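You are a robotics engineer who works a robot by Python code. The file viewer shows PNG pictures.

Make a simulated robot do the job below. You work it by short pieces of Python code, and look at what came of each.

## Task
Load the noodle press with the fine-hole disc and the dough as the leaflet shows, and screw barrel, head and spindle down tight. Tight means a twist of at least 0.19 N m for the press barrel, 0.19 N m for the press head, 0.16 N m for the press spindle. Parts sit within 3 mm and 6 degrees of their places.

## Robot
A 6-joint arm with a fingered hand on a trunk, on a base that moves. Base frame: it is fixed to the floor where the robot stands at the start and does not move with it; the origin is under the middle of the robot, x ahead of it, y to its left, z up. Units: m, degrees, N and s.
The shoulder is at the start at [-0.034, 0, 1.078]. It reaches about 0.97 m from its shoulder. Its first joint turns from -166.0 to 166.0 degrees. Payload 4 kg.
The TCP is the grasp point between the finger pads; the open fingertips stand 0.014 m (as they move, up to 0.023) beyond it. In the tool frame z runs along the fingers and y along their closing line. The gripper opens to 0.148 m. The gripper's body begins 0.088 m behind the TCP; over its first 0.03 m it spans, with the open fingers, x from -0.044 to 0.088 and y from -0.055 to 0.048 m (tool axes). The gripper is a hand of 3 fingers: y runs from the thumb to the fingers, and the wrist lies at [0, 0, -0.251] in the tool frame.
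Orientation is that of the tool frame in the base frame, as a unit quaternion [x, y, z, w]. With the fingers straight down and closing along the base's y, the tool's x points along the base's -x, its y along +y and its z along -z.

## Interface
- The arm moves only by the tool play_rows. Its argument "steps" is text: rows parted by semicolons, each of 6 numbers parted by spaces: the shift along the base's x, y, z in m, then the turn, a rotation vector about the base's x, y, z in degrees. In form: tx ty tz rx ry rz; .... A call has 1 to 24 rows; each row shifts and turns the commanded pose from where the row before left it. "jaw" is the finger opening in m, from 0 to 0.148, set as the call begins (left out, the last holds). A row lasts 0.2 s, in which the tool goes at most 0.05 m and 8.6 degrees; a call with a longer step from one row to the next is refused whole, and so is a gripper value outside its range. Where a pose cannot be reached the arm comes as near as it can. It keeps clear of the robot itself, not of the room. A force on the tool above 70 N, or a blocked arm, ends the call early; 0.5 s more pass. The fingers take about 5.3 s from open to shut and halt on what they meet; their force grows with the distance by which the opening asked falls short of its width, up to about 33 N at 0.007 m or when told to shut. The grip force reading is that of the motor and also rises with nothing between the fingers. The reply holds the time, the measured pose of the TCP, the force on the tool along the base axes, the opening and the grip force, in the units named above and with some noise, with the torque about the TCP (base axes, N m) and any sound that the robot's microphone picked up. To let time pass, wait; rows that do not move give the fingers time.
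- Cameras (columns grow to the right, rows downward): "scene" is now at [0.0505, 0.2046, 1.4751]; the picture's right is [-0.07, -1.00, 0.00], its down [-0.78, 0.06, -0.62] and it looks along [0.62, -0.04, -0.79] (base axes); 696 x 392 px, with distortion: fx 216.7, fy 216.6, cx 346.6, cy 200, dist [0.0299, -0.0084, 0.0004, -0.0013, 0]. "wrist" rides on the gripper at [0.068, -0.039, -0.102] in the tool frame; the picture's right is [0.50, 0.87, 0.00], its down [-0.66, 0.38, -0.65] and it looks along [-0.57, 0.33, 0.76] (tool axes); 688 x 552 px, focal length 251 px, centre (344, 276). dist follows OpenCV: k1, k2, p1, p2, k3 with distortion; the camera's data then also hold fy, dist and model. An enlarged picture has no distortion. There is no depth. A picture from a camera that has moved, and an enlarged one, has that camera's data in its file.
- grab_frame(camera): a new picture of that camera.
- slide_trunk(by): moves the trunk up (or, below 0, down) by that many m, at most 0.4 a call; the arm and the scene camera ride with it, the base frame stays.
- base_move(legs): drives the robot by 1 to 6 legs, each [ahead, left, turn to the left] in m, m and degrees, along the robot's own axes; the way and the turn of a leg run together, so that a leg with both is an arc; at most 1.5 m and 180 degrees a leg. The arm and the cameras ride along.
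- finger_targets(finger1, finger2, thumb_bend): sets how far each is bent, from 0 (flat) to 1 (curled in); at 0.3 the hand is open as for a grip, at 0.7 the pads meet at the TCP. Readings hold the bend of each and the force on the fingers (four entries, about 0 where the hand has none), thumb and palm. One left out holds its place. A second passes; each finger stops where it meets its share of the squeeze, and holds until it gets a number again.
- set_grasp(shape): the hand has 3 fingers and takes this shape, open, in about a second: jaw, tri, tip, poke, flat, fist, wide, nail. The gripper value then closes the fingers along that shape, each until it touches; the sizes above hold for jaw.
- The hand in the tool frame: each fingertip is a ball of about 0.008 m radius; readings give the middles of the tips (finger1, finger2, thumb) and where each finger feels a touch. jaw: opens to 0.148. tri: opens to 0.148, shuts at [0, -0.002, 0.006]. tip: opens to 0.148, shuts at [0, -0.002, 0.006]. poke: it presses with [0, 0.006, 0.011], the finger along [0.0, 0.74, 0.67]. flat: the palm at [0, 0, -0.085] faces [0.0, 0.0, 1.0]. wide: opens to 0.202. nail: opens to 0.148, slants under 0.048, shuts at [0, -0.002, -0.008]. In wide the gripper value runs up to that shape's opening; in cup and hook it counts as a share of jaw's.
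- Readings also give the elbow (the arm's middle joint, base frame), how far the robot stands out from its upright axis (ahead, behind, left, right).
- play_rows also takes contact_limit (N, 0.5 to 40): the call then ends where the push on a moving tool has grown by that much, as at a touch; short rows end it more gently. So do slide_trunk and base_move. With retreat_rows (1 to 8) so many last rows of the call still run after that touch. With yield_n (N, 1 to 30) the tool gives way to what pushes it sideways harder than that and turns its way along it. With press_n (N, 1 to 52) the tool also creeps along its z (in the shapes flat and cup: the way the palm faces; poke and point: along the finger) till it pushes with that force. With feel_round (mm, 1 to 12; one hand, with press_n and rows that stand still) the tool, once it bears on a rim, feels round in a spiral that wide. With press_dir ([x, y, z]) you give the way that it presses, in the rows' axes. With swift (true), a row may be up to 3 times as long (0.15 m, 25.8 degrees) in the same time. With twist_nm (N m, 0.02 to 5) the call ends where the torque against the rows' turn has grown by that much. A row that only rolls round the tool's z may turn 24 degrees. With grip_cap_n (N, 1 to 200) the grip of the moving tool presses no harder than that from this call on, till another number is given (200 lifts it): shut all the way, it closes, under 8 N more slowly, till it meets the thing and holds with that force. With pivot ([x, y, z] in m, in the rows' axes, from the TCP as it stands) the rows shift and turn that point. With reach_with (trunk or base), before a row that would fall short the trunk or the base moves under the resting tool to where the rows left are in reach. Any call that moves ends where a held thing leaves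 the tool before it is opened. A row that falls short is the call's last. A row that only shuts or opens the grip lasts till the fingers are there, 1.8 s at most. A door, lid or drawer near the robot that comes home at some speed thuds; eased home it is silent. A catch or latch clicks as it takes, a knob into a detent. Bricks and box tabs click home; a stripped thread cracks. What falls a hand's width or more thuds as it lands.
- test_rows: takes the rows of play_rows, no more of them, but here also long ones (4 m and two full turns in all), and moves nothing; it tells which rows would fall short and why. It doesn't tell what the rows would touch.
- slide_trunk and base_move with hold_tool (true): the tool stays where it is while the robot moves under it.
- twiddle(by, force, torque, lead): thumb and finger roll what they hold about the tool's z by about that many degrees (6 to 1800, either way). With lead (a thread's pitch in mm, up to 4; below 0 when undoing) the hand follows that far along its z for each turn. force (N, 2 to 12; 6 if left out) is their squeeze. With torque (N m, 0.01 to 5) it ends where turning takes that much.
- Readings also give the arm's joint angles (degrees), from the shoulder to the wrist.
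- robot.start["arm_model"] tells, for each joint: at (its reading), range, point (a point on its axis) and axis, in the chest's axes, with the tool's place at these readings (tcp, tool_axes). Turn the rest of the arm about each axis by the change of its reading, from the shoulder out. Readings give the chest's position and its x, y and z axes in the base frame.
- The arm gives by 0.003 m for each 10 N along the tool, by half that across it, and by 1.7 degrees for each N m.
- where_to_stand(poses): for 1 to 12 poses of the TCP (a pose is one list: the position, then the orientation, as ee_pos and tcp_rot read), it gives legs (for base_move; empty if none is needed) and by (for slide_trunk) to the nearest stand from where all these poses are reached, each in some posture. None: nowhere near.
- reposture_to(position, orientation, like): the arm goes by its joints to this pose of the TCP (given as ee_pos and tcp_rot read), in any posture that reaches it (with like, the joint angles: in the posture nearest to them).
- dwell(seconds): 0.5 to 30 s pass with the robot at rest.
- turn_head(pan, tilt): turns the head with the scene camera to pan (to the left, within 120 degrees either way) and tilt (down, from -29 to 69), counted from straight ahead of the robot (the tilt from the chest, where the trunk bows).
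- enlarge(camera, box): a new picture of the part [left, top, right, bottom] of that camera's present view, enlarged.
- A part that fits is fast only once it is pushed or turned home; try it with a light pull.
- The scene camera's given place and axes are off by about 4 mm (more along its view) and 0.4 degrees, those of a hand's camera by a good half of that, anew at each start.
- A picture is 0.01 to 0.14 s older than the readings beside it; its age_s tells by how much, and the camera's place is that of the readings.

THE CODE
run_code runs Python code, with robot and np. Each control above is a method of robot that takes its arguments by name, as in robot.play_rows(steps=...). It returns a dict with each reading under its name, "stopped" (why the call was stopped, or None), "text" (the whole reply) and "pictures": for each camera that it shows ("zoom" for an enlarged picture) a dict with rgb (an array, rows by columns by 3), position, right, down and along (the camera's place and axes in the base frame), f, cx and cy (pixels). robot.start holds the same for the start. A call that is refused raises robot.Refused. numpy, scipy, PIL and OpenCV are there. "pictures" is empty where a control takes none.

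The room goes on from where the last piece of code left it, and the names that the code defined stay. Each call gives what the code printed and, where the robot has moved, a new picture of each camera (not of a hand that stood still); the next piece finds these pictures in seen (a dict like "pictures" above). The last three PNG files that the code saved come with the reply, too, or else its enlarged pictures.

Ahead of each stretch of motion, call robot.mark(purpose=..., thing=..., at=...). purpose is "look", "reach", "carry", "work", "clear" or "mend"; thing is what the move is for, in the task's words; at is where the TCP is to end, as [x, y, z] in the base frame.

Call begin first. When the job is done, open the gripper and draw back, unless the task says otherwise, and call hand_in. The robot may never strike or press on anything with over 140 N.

Request:
begin()

```text
The code runs in /workdir/runs/start0.
time: 0.0
ee_pos: [0.3591, -0.1829, 1.0916]
tcp_rot: [0.0, 1.0, 0.0, 0.0]
ft_force: [-0.7, 1.0, 0.3]
wrist_torque: [0.03, 0.0, -0.01]
width: 0.148
finger_force: 0.1
shape: jaw
bend: [0.3, 0.3, 0.3]
finger forces: [0.1, 0.0, 0.1, 0.1, 0.0, 0.1]
fingertips: [[0.0707, 0.0405, 0.0059], [-0.0708, 0.0415, 0.0062], [-0.0013, -0.0819, 0.0059]]
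joint angles: [28.0, 1.1, 0.0, 103.0, 4.9, 67.5, -119.6]
elbow: [0.066, -0.0225, 1.4384]
trunk travel left (down, up): [-0.23, 0.087]
robot x, y, heading: [-0.0004, 0.0026, -0.0]
stands out: [0.442, 0.301, 0.34, 0.274]
chest position: [-0.0636, 0.0003, 1.0819]
chest axes: [[0.9861, 0.0, -0.1661], [0.0, 1.0, 0.0], [0.1661, 0.0, 0.9861]]
head pan, tilt: [-4.1, 51.8]
at 0 s; pictures: scene, wrist
```

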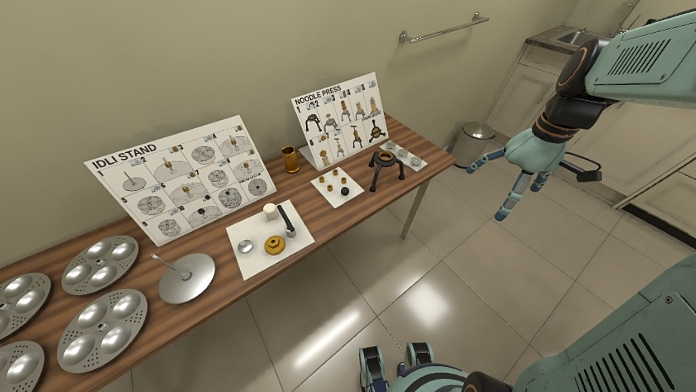

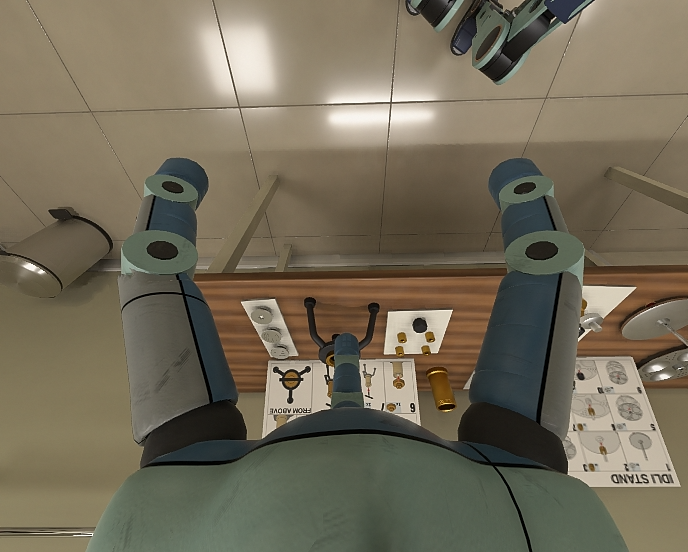

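```python
from PIL import Image
import json
print(robot.start.keys())
print(robot.start['arm_model'])
for k,v in robot.start['pictures'].items(): print(k,{a:b for a,b in v.items() if a!='rgb'})
def zoom(cam,box,name):
    r=robot.enlarge(camera=cam,box=box)
    p=r['pictures']['zoom']
    Image.fromarray(p['rgb']).save(name)
    return p
z1=zoom('scene',[285,65,400,175],'z1.png')
z2=zoom('scene',[300,130,440,215],'z2.png')
z3=zoom('scene',[215,190,325,285],'z3.png')
print(z1['rgb'].shape,{a:b for a,b in z1.items() if a!='rgb'})
```

```text
dict_keys(['stopped', 'text', 'time', 'ee_pos', 'tcp_rot', 'ft_force', 'wrist_torque', 'width', 'finger_force', 'shape', 'bend', 'finger forces', 'fingertips', 'joint angles', 'elbow', 'trunk travel left (down, up)', 'robot x, y, heading', 'stands out', 'chest position', 'chest axes', 'head pan, tilt', 'pictures', 'arm_model'])
{'at': [28.05, 1.11, 0.0, 102.97, 4.86, 67.51, -119.58], 'range': [[-164.0, 164.0], [-84.0, 118.0], [0.0, 0.0], [2.0, 147.0], [-164.0, 164.0], [-115.0, 115.0], [-172.0, 172.0]], 'point': [[0.03, 0.0, -0.1675], [0.03, 0.0, 0.0], [0.0319, -0.001, 0.1123], [0.07, -0.0213, 0.3736], [0.1728, -0.0761, 0.3836], [0.374, -0.1832, 0.3264], [0.3856, -0.1833, 0.2574]], 'axis': [[0.0, 0.0, -1.0], [0.4702, 0.8826, 0.0], [0.0, 0.0, 0.0], [0.4702, 0.8826, 0.0], [0.8561, -0.456, -0.2433], [0.4867, 0.8697, 0.0822], [0.1665, 0.0, -0.986]], 'slides': [False, False, False, False, False, False, False], 'tcp': [0.4157, -0.1833, 0.0792], 'tool_axes': [[-0.986, 0.0, -0.1665], [0.0, 1.0, 0.0], [0.1665, 0.0, -0.986]]}
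scene {'position': array([0.0505, 0.2046, 1.4751]), 'right': array([-0.0716, -0.9974,  0.    ]), 'down': array([-0.7834,  0.0563, -0.6189]), 'along': array([ 0.6174, -0.0443, -0.7854]), 'f': 216.7, 'cx': 346.6, 'cy': 200.0, 'fy': 216.6, 'dist': array([ 0.0299, -0.0084,  0.0004, -0.0013,  0.    ]), 'model': 'radial', 'age_s': 0.027}
wrist {'position': array([ 0.2914, -0.2224,  1.1954]), 'right': array([-4.995e-01,  8.663e-01,  6.000e-04]), 'down': array([0.6563, 0.378 , 0.653 ]), 'along': array([ 0.5655,  0.3266, -0.7573]), 'f': 251.2, 'cx': 344.0, 'cy': 276.0, 'age_s': 0.025}
(390, 696, 3) {'position': array([0.0505, 0.2046, 1.4751]), 'right': array([-0.0716, -0.9974,  0.    ]), 'down': array([-0.7834,  0.0563, -0.6189]), 'along': array([ 0.6174, -0.0443, -0.7854]), 'f': 775.7, 'cx': 362.2, 'cy': 478.7, 'age_s': 0.027}
at 0 s; pictures: z1.png, z2.png, z3.png
```

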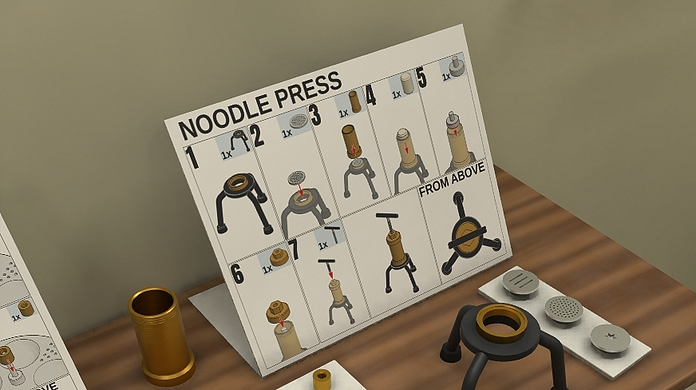

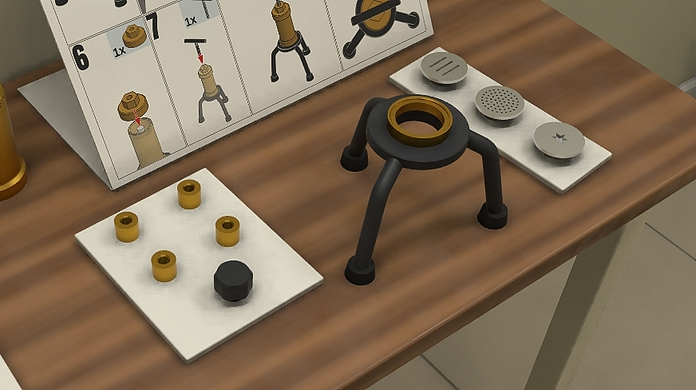

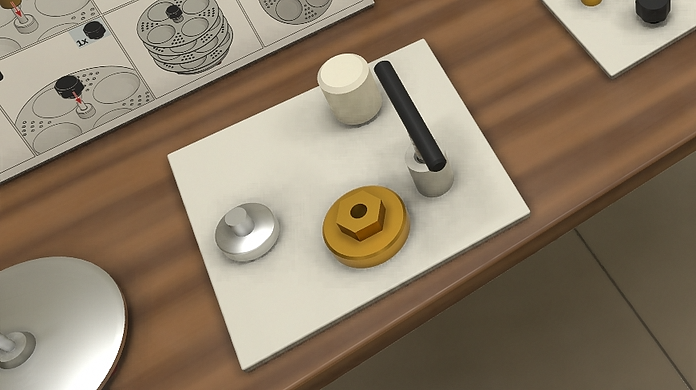

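```python
def zoom(cam,box,name,s=1.6):
    r=robot.enlarge(camera=cam,box=box)
    p=r['pictures']['zoom']
    im=Image.fromarray(p['rgb'])
    if s!=1: im=im.resize((int(im.width*s),int(im.height*s)),Image.LANCZOS)
    im.save(name)
    return p
a=zoom('scene',[292,95,350,137],'z1.png',2)
b=zoom('scene',[330,76,388,128],'z2.png',2)
c=zoom('scene',[305,118,390,170],'z3.png',2)
print(a['f'],b['f'],c['f'])
```

```text
2024.9 1647.3 1631.5
at 0 s; pictures: z1.png, z2.png, z3.png
```

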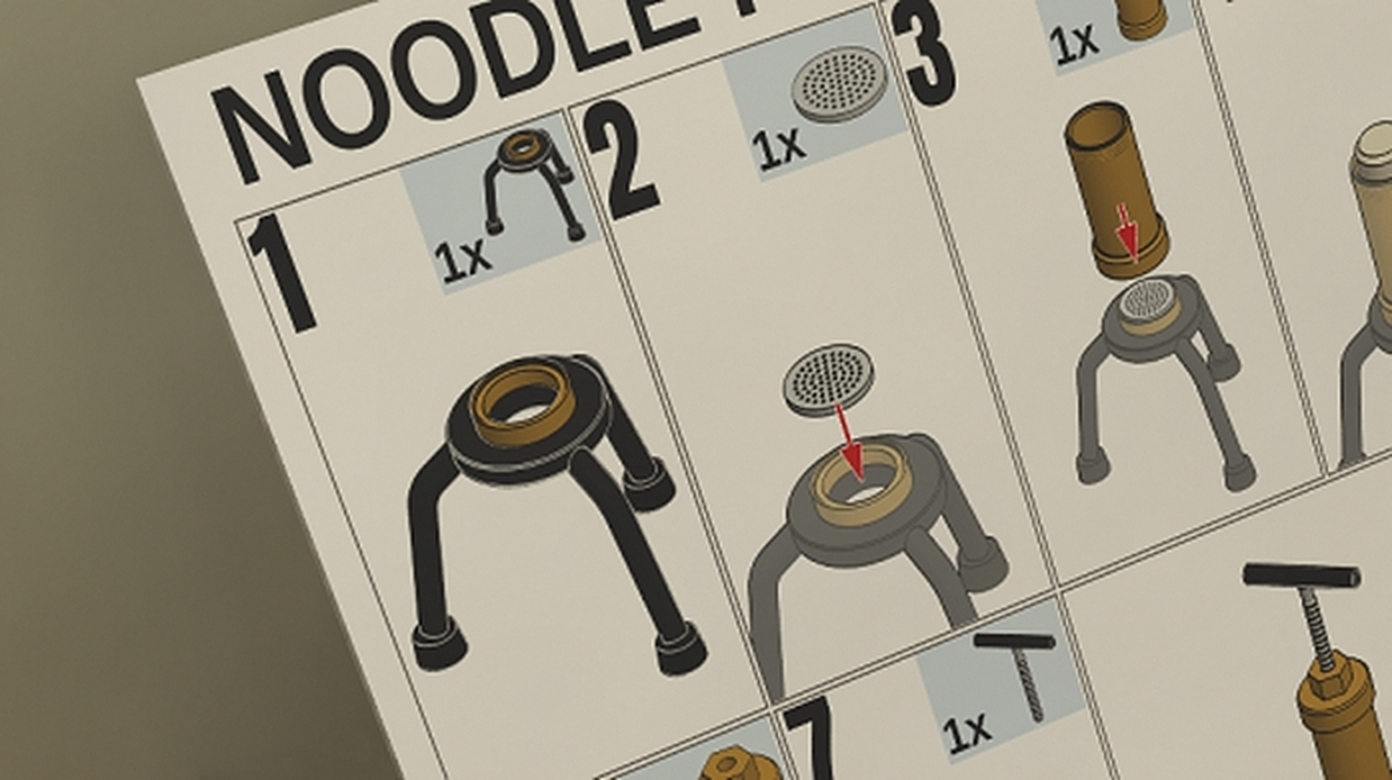

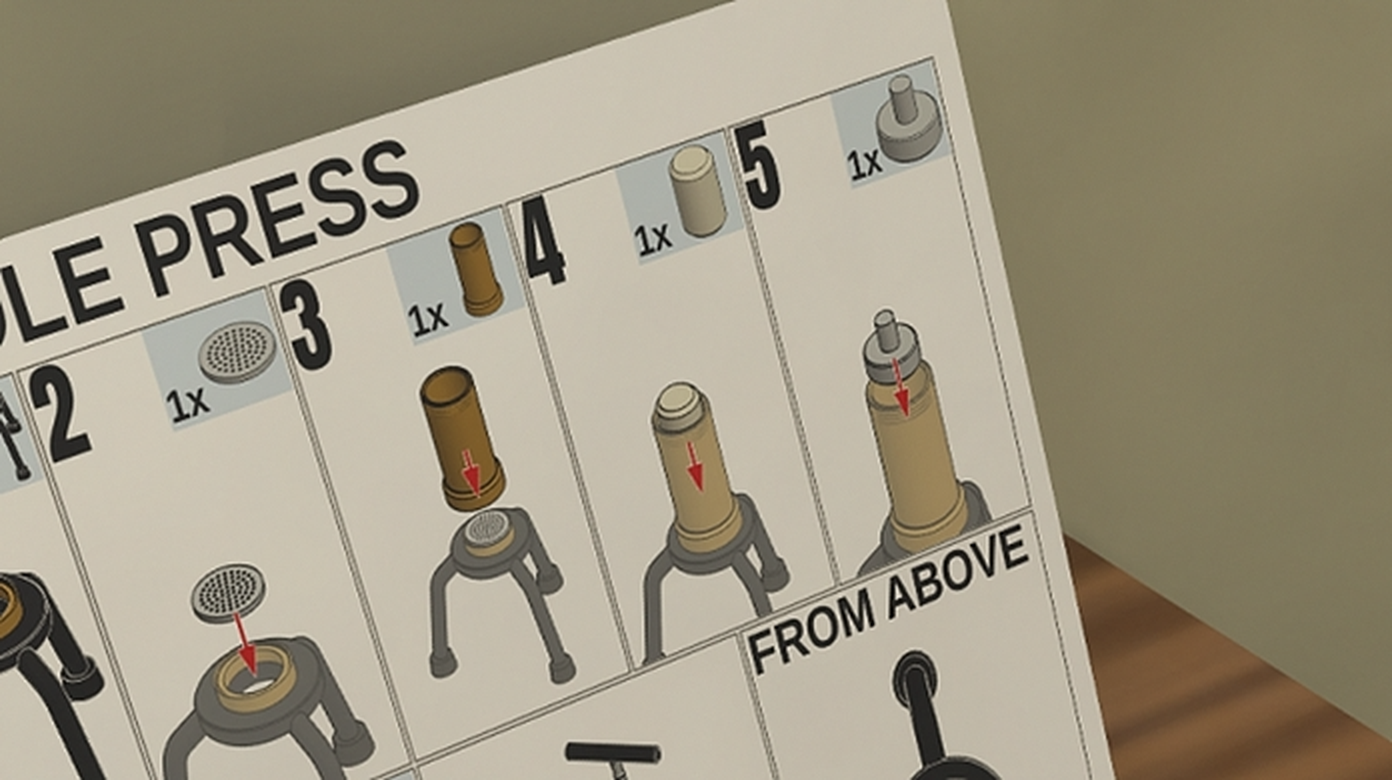

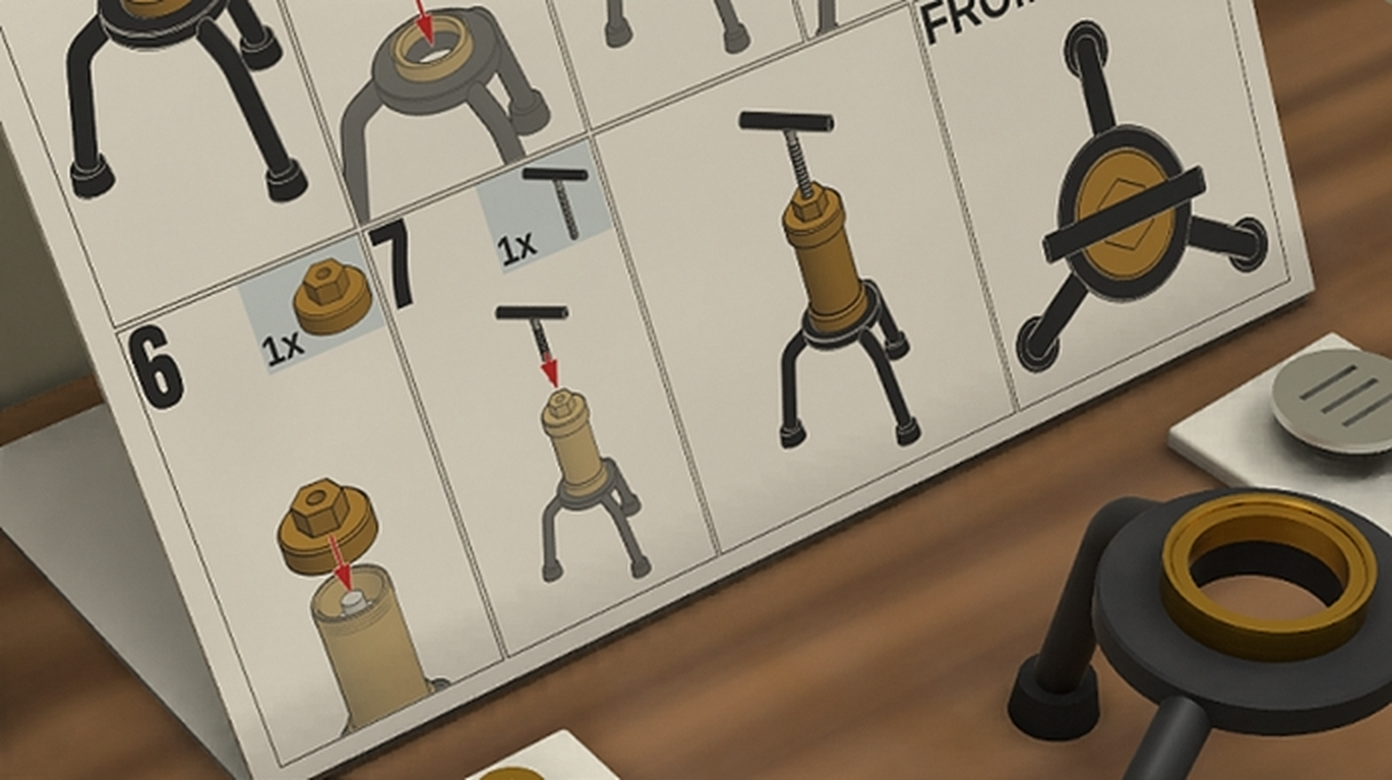

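```python
Z={}
Z['s_stand']=zoom('scene',[360,135,432,200],'z1.png',2)
Z['w_stand']=zoom('wrist',[235,280,395,380],'z2.png',2)
Z['w_bar']=zoom('wrist',[375,290,485,420],'z3.png',2)
for k,p in Z.items(): print(k,p['rgb'].shape,p['f'],p['cx'],p['cy'])
```

```text
s_stand (390, 696, 3) 1300.2 52.1 389.4
w_stand (552, 688, 3) 1080.1 468.7 43.8
w_bar (552, 688, 3) 1066.6 -21.2 -59.4
at 0 s; pictures: z1.png, z2.png, z3.png
```

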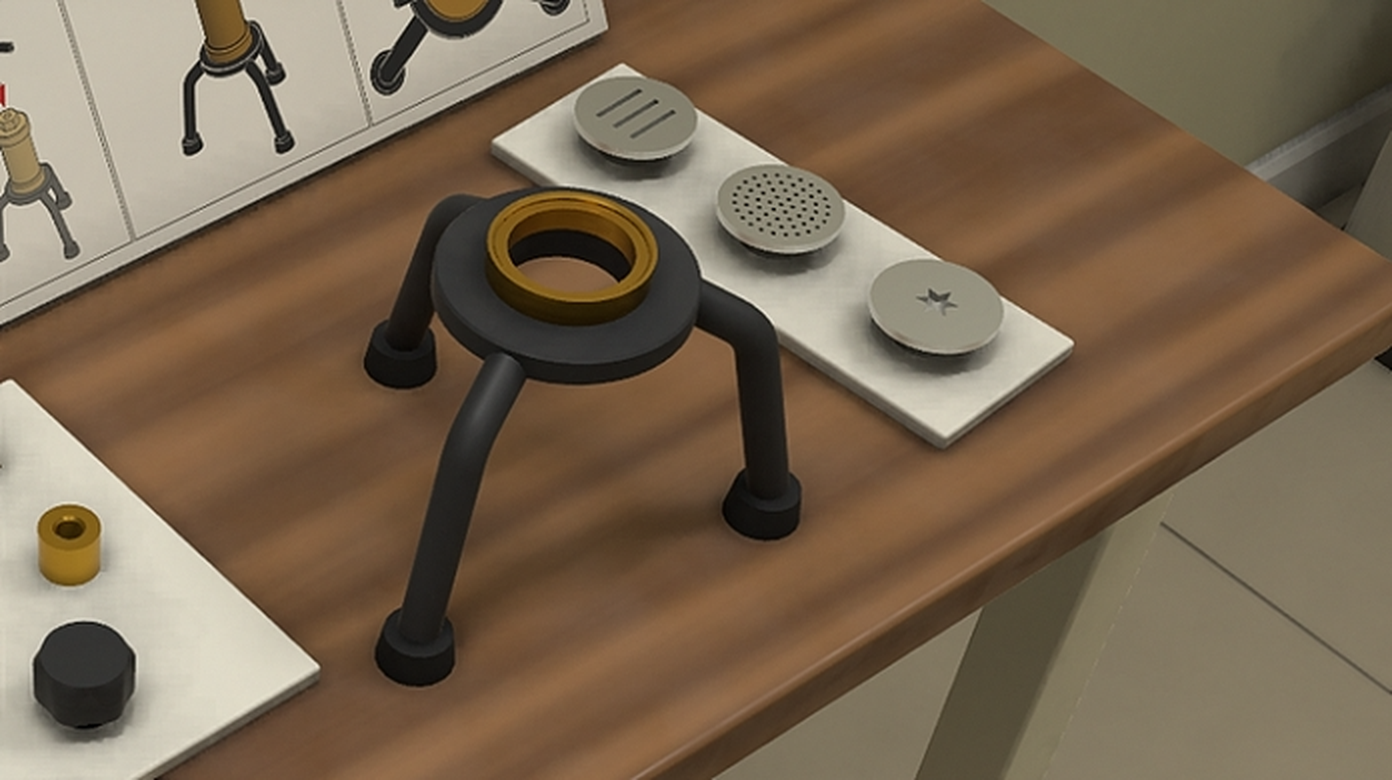

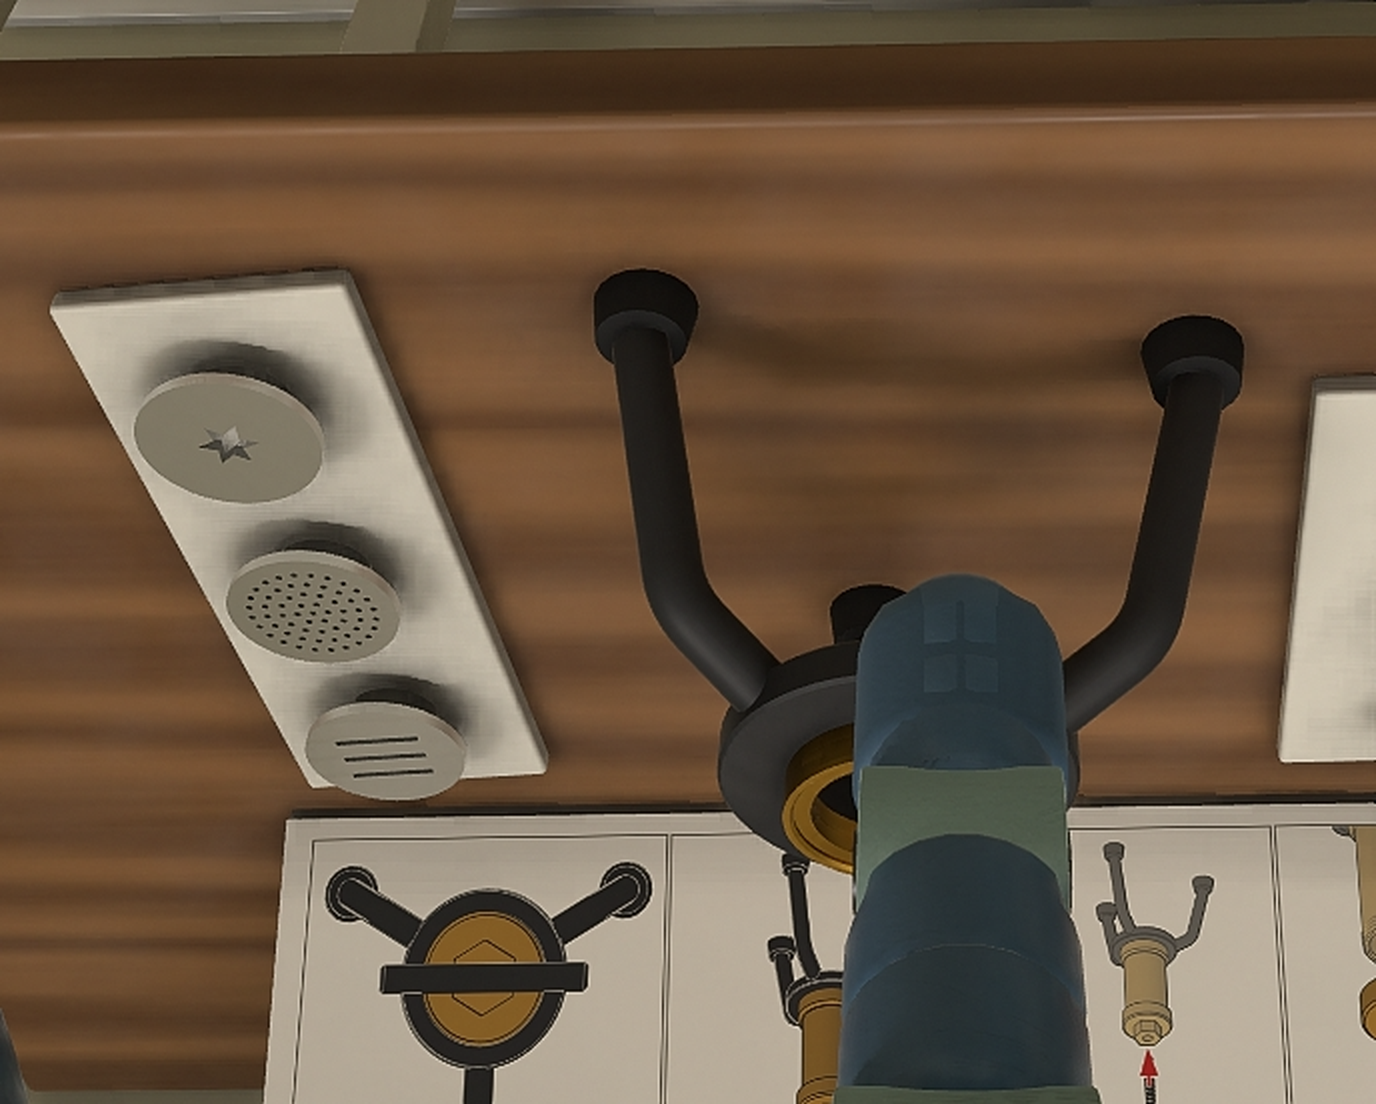

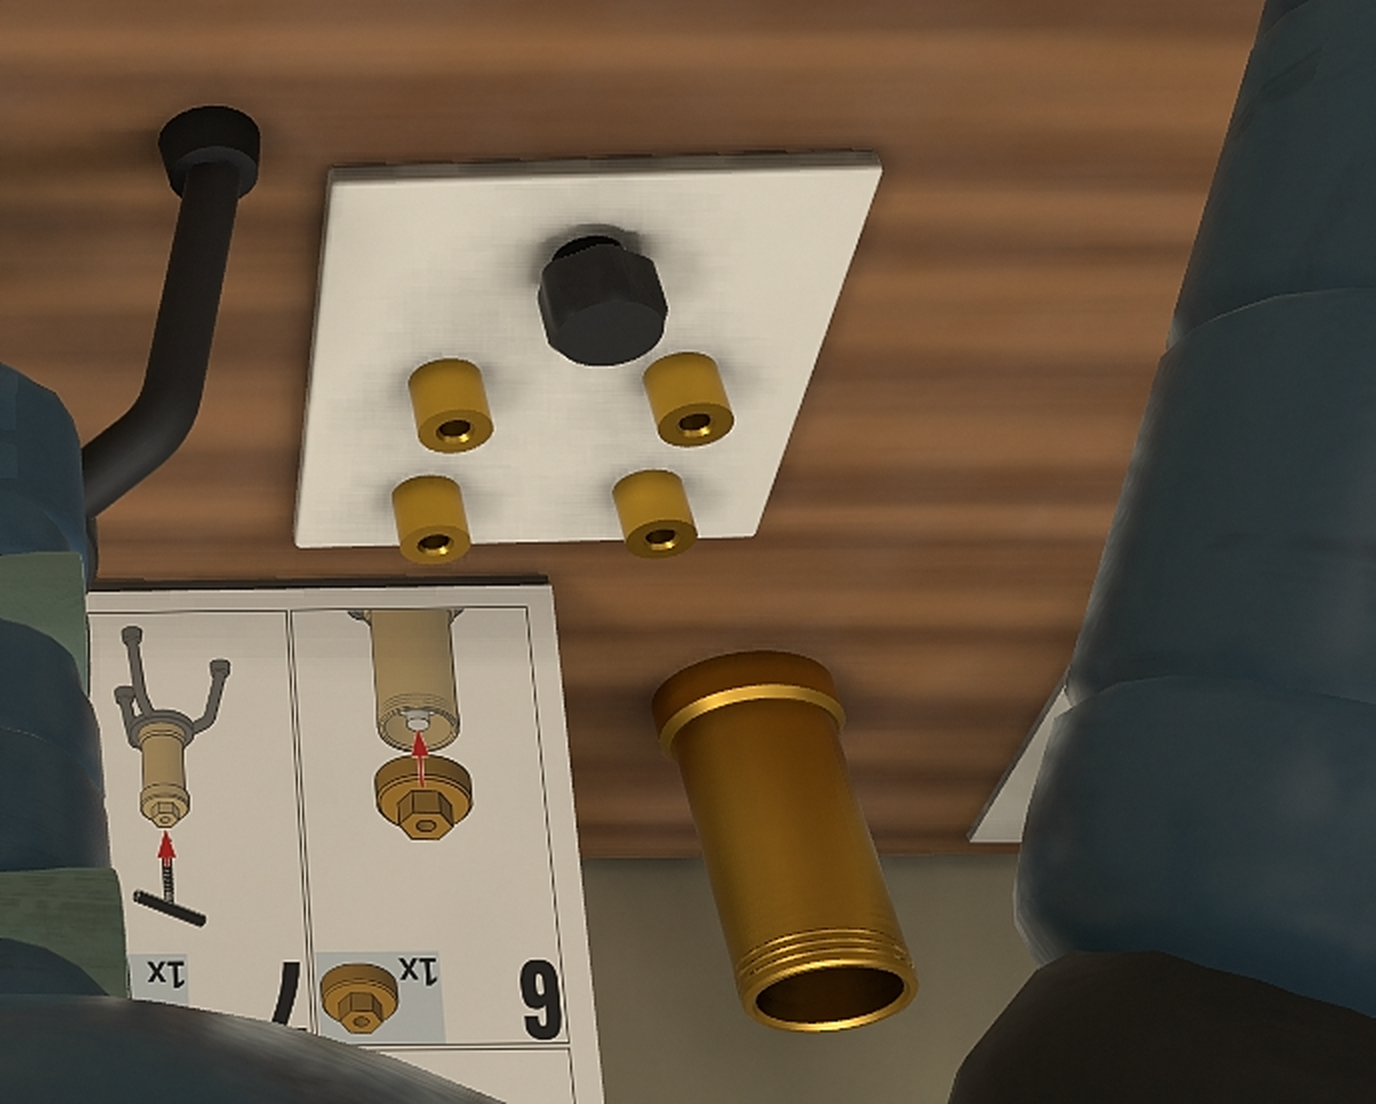

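```python
def ray(p,u,v,s=2):
    u=(u+0.5)/s-0.5; v=(v+0.5)/s-0.5
    d=p['along']+p['right']*(u-p['cx'])/p['f']+p['down']*(v-p['cy'])/p.get('fy',p['f'])
    return np.array(p['position']),d/np.linalg.norm(d)
def tri(*rays):
    A=np.zeros((3,3));b=np.zeros(3)
    for o,d in rays:
        M=np.eye(3)-np.outer(d,d);A+=M;b+=M@o
    x=np.linalg.solve(A,b)
    return x,[np.linalg.norm(np.cross(x-o,d)) for o,d in rays]
def atz(r,z):
    o,d=r;return o+d*(z-o[2])/d[2]
def proj(p,X,s=2):
    X=np.atleast_2d(X)-p['position'];z=X@p['along']
    u=p['cx']+p['f']*(X@p['right'])/z;v=p['cy']+p.get('fy',p['f'])*(X@p['down'])/z
    return np.stack([(u+.5)*s-.5,(v+.5)*s-.5],-1)
np.set_printoptions(precision=4,suppress=True,linewidth=160)
S=Z['s_stand'];W=Z['w_stand']
for n,a,b in [('star',(936,302),(229,443)),('fine',(780,206),(314,612)),('slot',(636,116),(385,757)),('c1',(1073,343),(51,308)),('c2',(944,440),(349,284)),('c3',(491,143),(547,772)),('c4',(622,64),(312,788))]:
    print(n,*tri(ray(S,*a),ray(W,*b)))
Z['s_bar']=zoom('scene',[268,138,318,180],'z1.png',2)
Z['s_parts']=zoom('scene',[228,195,310,262],'z2.png',2)
Z['w_parts']=zoom('wrist',[545,270,655,370],'z3.png',2)
```

```text
star [ 0.7751 -0.1617  0.8178] [np.float64(0.0015426967946796312), np.float64(0.0015426967946798494)]
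fine [ 0.8354 -0.1165  0.8177] [np.float64(0.002199850991949937), np.float64(0.0021998509919499234)]
slot [ 0.8955 -0.0718  0.818 ] [np.float64(0.0028828834104145627), np.float64(0.002882883410414765)]
c1 [ 0.7669 -0.2168  0.801 ] [np.float64(0.0015122830445029115), np.float64(0.0015122830445028993)]
c2 [ 0.7168 -0.1524  0.8031] [np.float64(0.0015059861440675207), np.float64(0.001505986144067272)]
c3 [ 0.9036 -0.016   0.8015] [np.float64(0.003039887687407153), np.float64(0.003039887687407032)]
c4 [ 0.9513 -0.0797  0.8018] [np.float64(0.0029253113880125963), np.float64(0.0029253113880126557)]
at 0 s; pictures: z1.png, z2.png, z3.png
```

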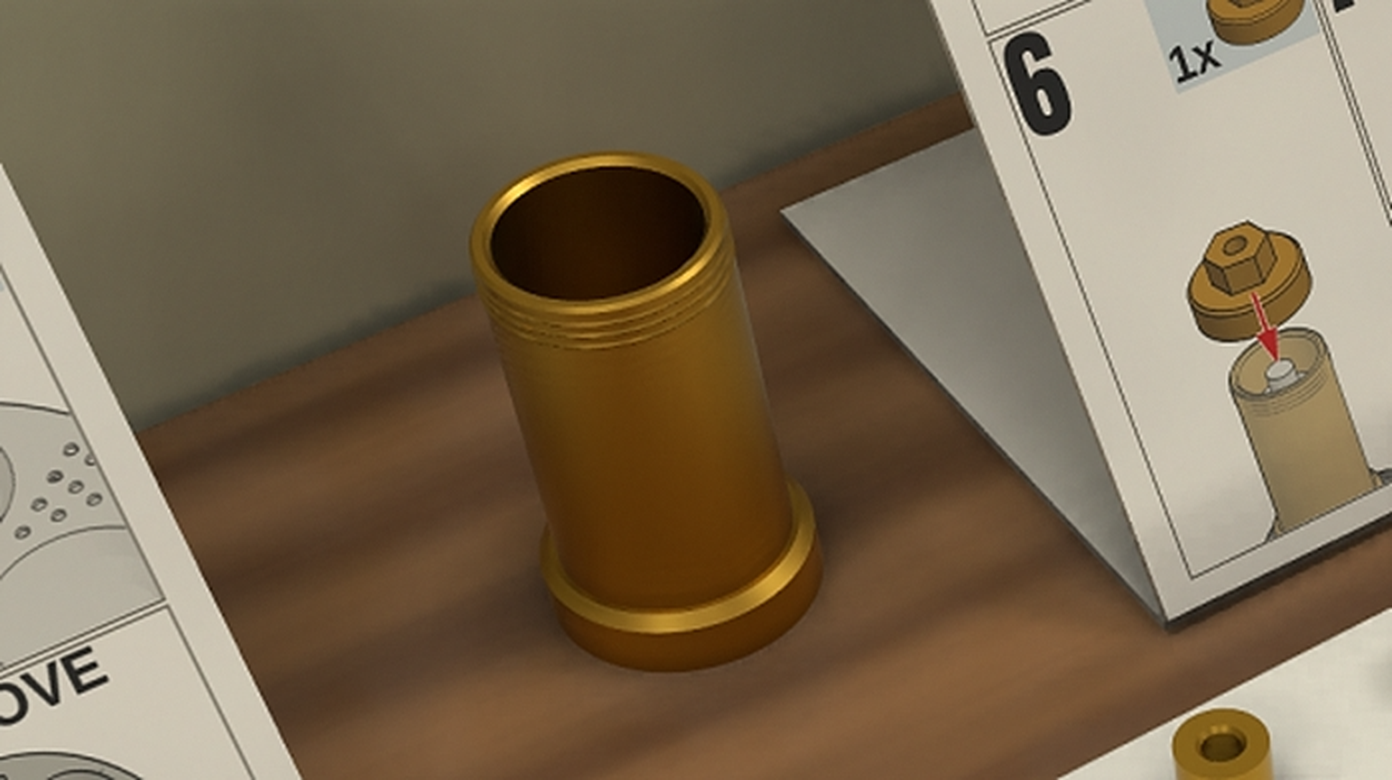

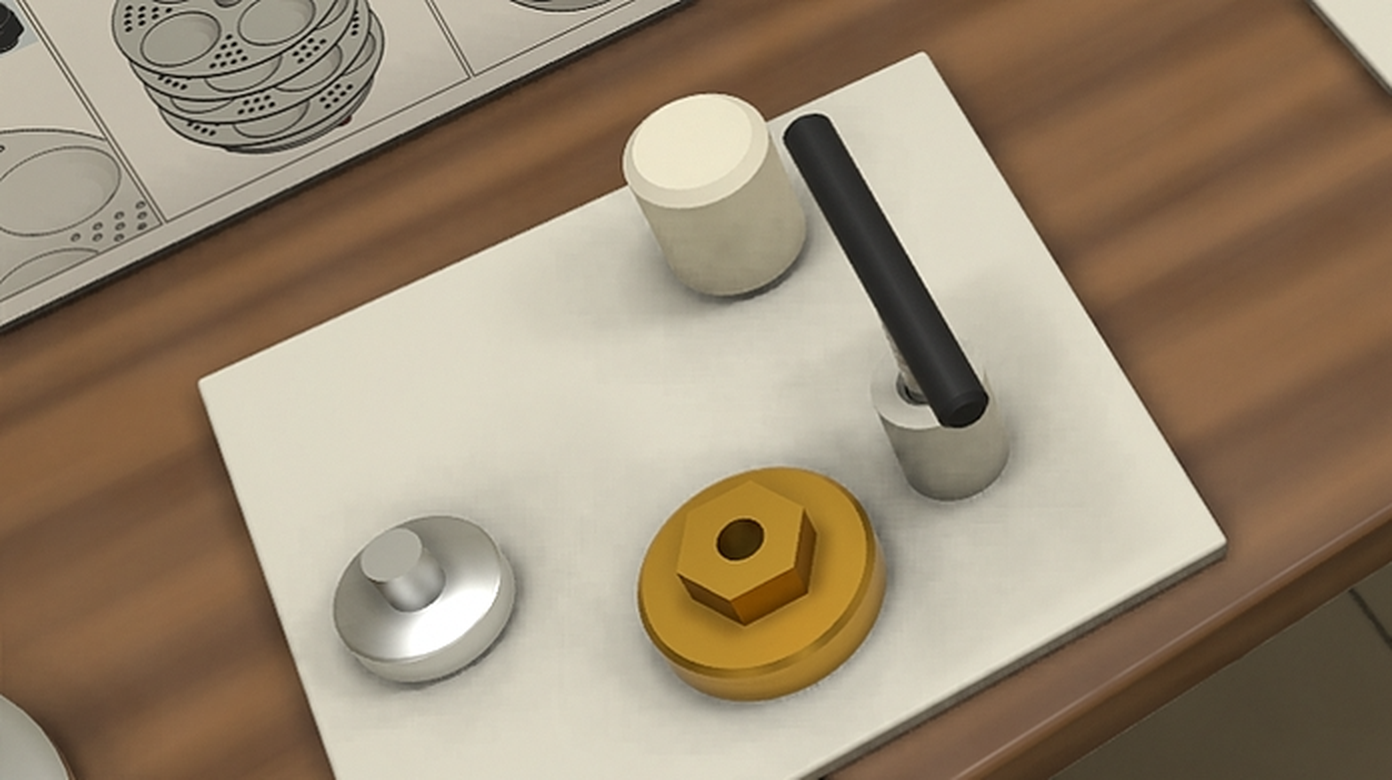

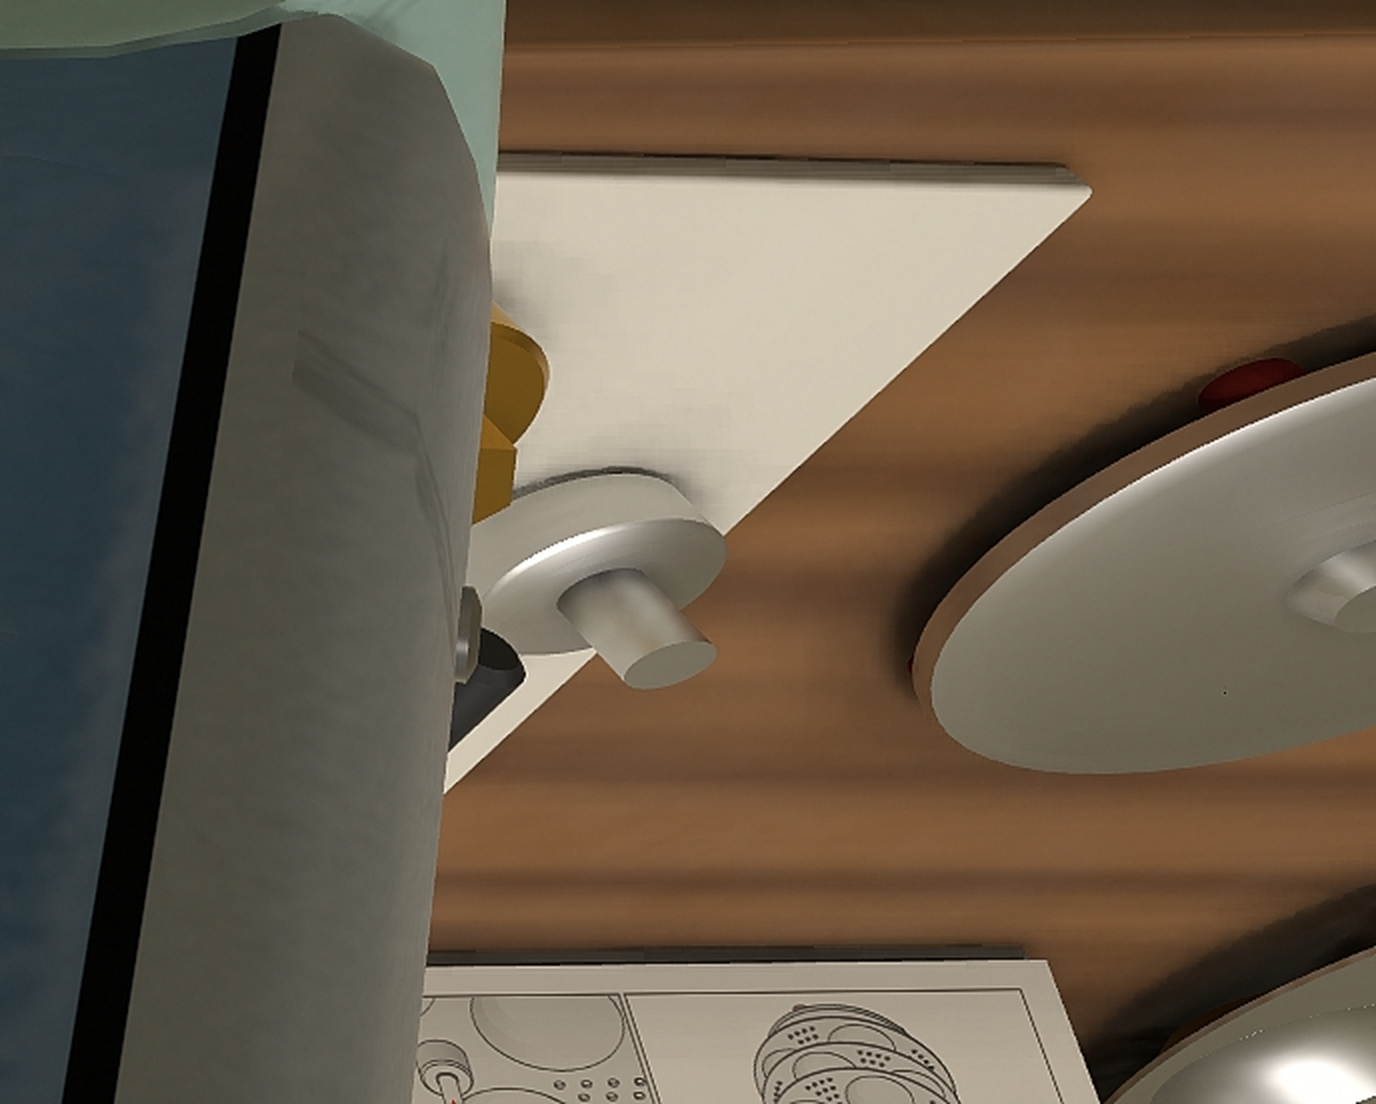

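```python
import cv2
from scipy.spatial.transform import Rotation as Rot
from scipy.optimize import least_squares
SP=Z['s_parts'];WP=Z['w_parts'];SB=Z['s_bar'];WB=Z['w_bar']
print('piston top',tri(ray(SP,392,554),ray(WP,669,665)))
print('barrel top',tri(ray(SB,598,230),ray(WB,829,996)))
print('leaflet corner',tri(ray(SB,1167,620),ray(WB,552,586)))
print('spacer',tri(ray(SB,1222,744),ray(WB,435,544)))
def rawray(p,u,v):
    if 'dist' in p:
        K=np.array([[p['f'],0,p['cx']],[0,p['fy'],p['cy']],[0,0,1]])
        x,y=cv2.undistortPoints(np.array([[[u,v]]],float),K,np.array(p['dist']))[0,0]
    else: x,y=(u-p['cx'])/p['f'],(v-p['cy'])/p['f']
    d=p['along']+p['right']*x+p['down']*y
    return np.array(p['position']),d/np.linalg.norm(d)
S0=robot.start['pictures']['scene'];W0=robot.start['pictures']['wrist']
for n,uv,z in [('edge1',(455,158),.797),('edge2',(300,245),.797),('edge3',(100,385),.797),('back1',(388,113),.797),('back2',(0,268),.797),('leaf br',(389,137),.8),('leaf bl',(318,171),.8),('idli br',(277,191),.8),('idli bl',(158,246),.8)]:
    print(n,atz(rawray(S0,*uv),z))
for n,uv,z in [('m1',(198,382),.802),('m2',(923,53),.802),('m3',(1226,541),.802),('dough top',(695,141),.865),('dough bot',(738,240),.802),('head top',(740,539),.835),('holder bot',(955,455),.802),('handle',(885,268),.93)]:
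    print(n,atz(ray(SP,*uv),z))
for n,uv in [('f1',(400,360)),('f2',(762,511)),('f3',(415,655))]: print(n,atz(ray(S,*uv),.797))
c=np.mean([atz(ray(S,*uv),.797) for uv in [(400,360),(762,511),(415,655)]],0);print(c)
for z in (.9,.91,.92,.93): print(atz(ray(S,572,247),z))
print('idli tr',tri(rawray(S0,83,162),rawray(W0,681,486)))
for z in (1.0,1.03,1.06): print(atz(rawray(S0,291,98),z),atz(rawray(S0,374,72),z))
```

```text
piston top (array([0.4038, 0.5149, 0.8398]), [np.float64(0.003908996572897255), np.float64(0.003908996572897221)])
barrel top (array([0.7839, 0.3947, 0.9005]), [np.float64(0.0035566824172203805), np.float64(0.0035566824172205535)])
leaflet corner (array([0.7537, 0.2784, 0.8016]), [np.float64(0.0035064733085689707), np.float64(0.0035064733085689)])
spacer (array([0.7788, 0.2677, 0.7575]), [np.float64(0.020958120385077286), np.float64(0.020958120385077453)])
edge1 [ 0.7965 -0.3566  0.797 ]
edge2 [0.3998 0.339  0.797 ]
edge3 [0.0752 0.7802 0.797 ]
back1 [ 1.2065 -0.119   0.797 ]
back2 [0.3915 1.2655 0.797 ]
leaf br [ 0.9761 -0.08    0.8   ]
leaf bl [0.7534 0.2811 0.8   ]
idli br [0.6483 0.4466 0.8   ]
idli bl [0.4313 0.8081 0.8   ]
m1 [0.484  0.6044 0.802 ]
m2 [0.5985 0.3935 0.802 ]
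m3 [0.4068 0.2875 0.802 ]
dough top [0.5181 0.4409 0.865 ]
dough bot [0.5254 0.4457 0.802 ]
head top [0.3998 0.4194 0.835 ]
holder bot [0.4416 0.3696 0.802 ]
handle [0.4236 0.3608 0.93  ]
f1 [0.778  0.0398 0.797 ]
f2 [ 0.6897 -0.0794  0.797 ]
f3 [0.6303 0.0557 0.797 ]
[0.6994 0.0053 0.797 ]
[ 0.7183 -0.0006  0.9   ]
[0.7067 0.0029 0.91  ]
[0.6951 0.0065 0.92  ]
[0.6835 0.0101 0.93  ]
idli tr (array([0.5625, 0.8895, 1.0633]), [np.float64(0.0033918924617930783), np.float64(0.0033918924617930128)])
[1.0095 0.3797 1.    ] [ 1.25   -0.0232  1.    ]
[0.949  0.3686 1.03  ] [ 1.1742 -0.0089  1.03  ]
[0.8884 0.3576 1.06  ] [1.0985 0.0055 1.06  ]
at 0 s; pictures: none, as the robot has not moved
```

```python
Z['s_rob']=zoom('scene',[320,250,696,392],'z1.png',2)
Z['w_rob']=zoom('wrist',[390,0,620,120],'z2.png',2)
def qdown(yaw):
    return (Rot.from_euler('z',yaw,degrees=True)*Rot.from_quat([0,1,0,0])).as_quat()
P=[[0.8354,-0.1165,0.82],[0.699,0.005,0.92],[0.699,0.005,1.2],[0.784,0.395,0.87],[0.784,0.395,1.03],[0.522,0.443,0.85],[0.404,0.515,0.83],[0.40,0.419,0.82],[0.44,0.37,0.92]]
print(robot.where_to_stand(poses=[list(p)+list(qdown(0)) for p in P]))
```

```text
{'stopped': None, 'text': 'legs: [[0.375, 0.075, 0.0], [0.0, 0.0, 15.0]]\nby: 0.0', 'legs': [[0.375, 0.075, 0.0], [0.0, 0.0, 15.0]], 'by': 0.0, 'pictures': {}}
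at 0 s; pictures: scene, wrist, z1.png, z2.png
```

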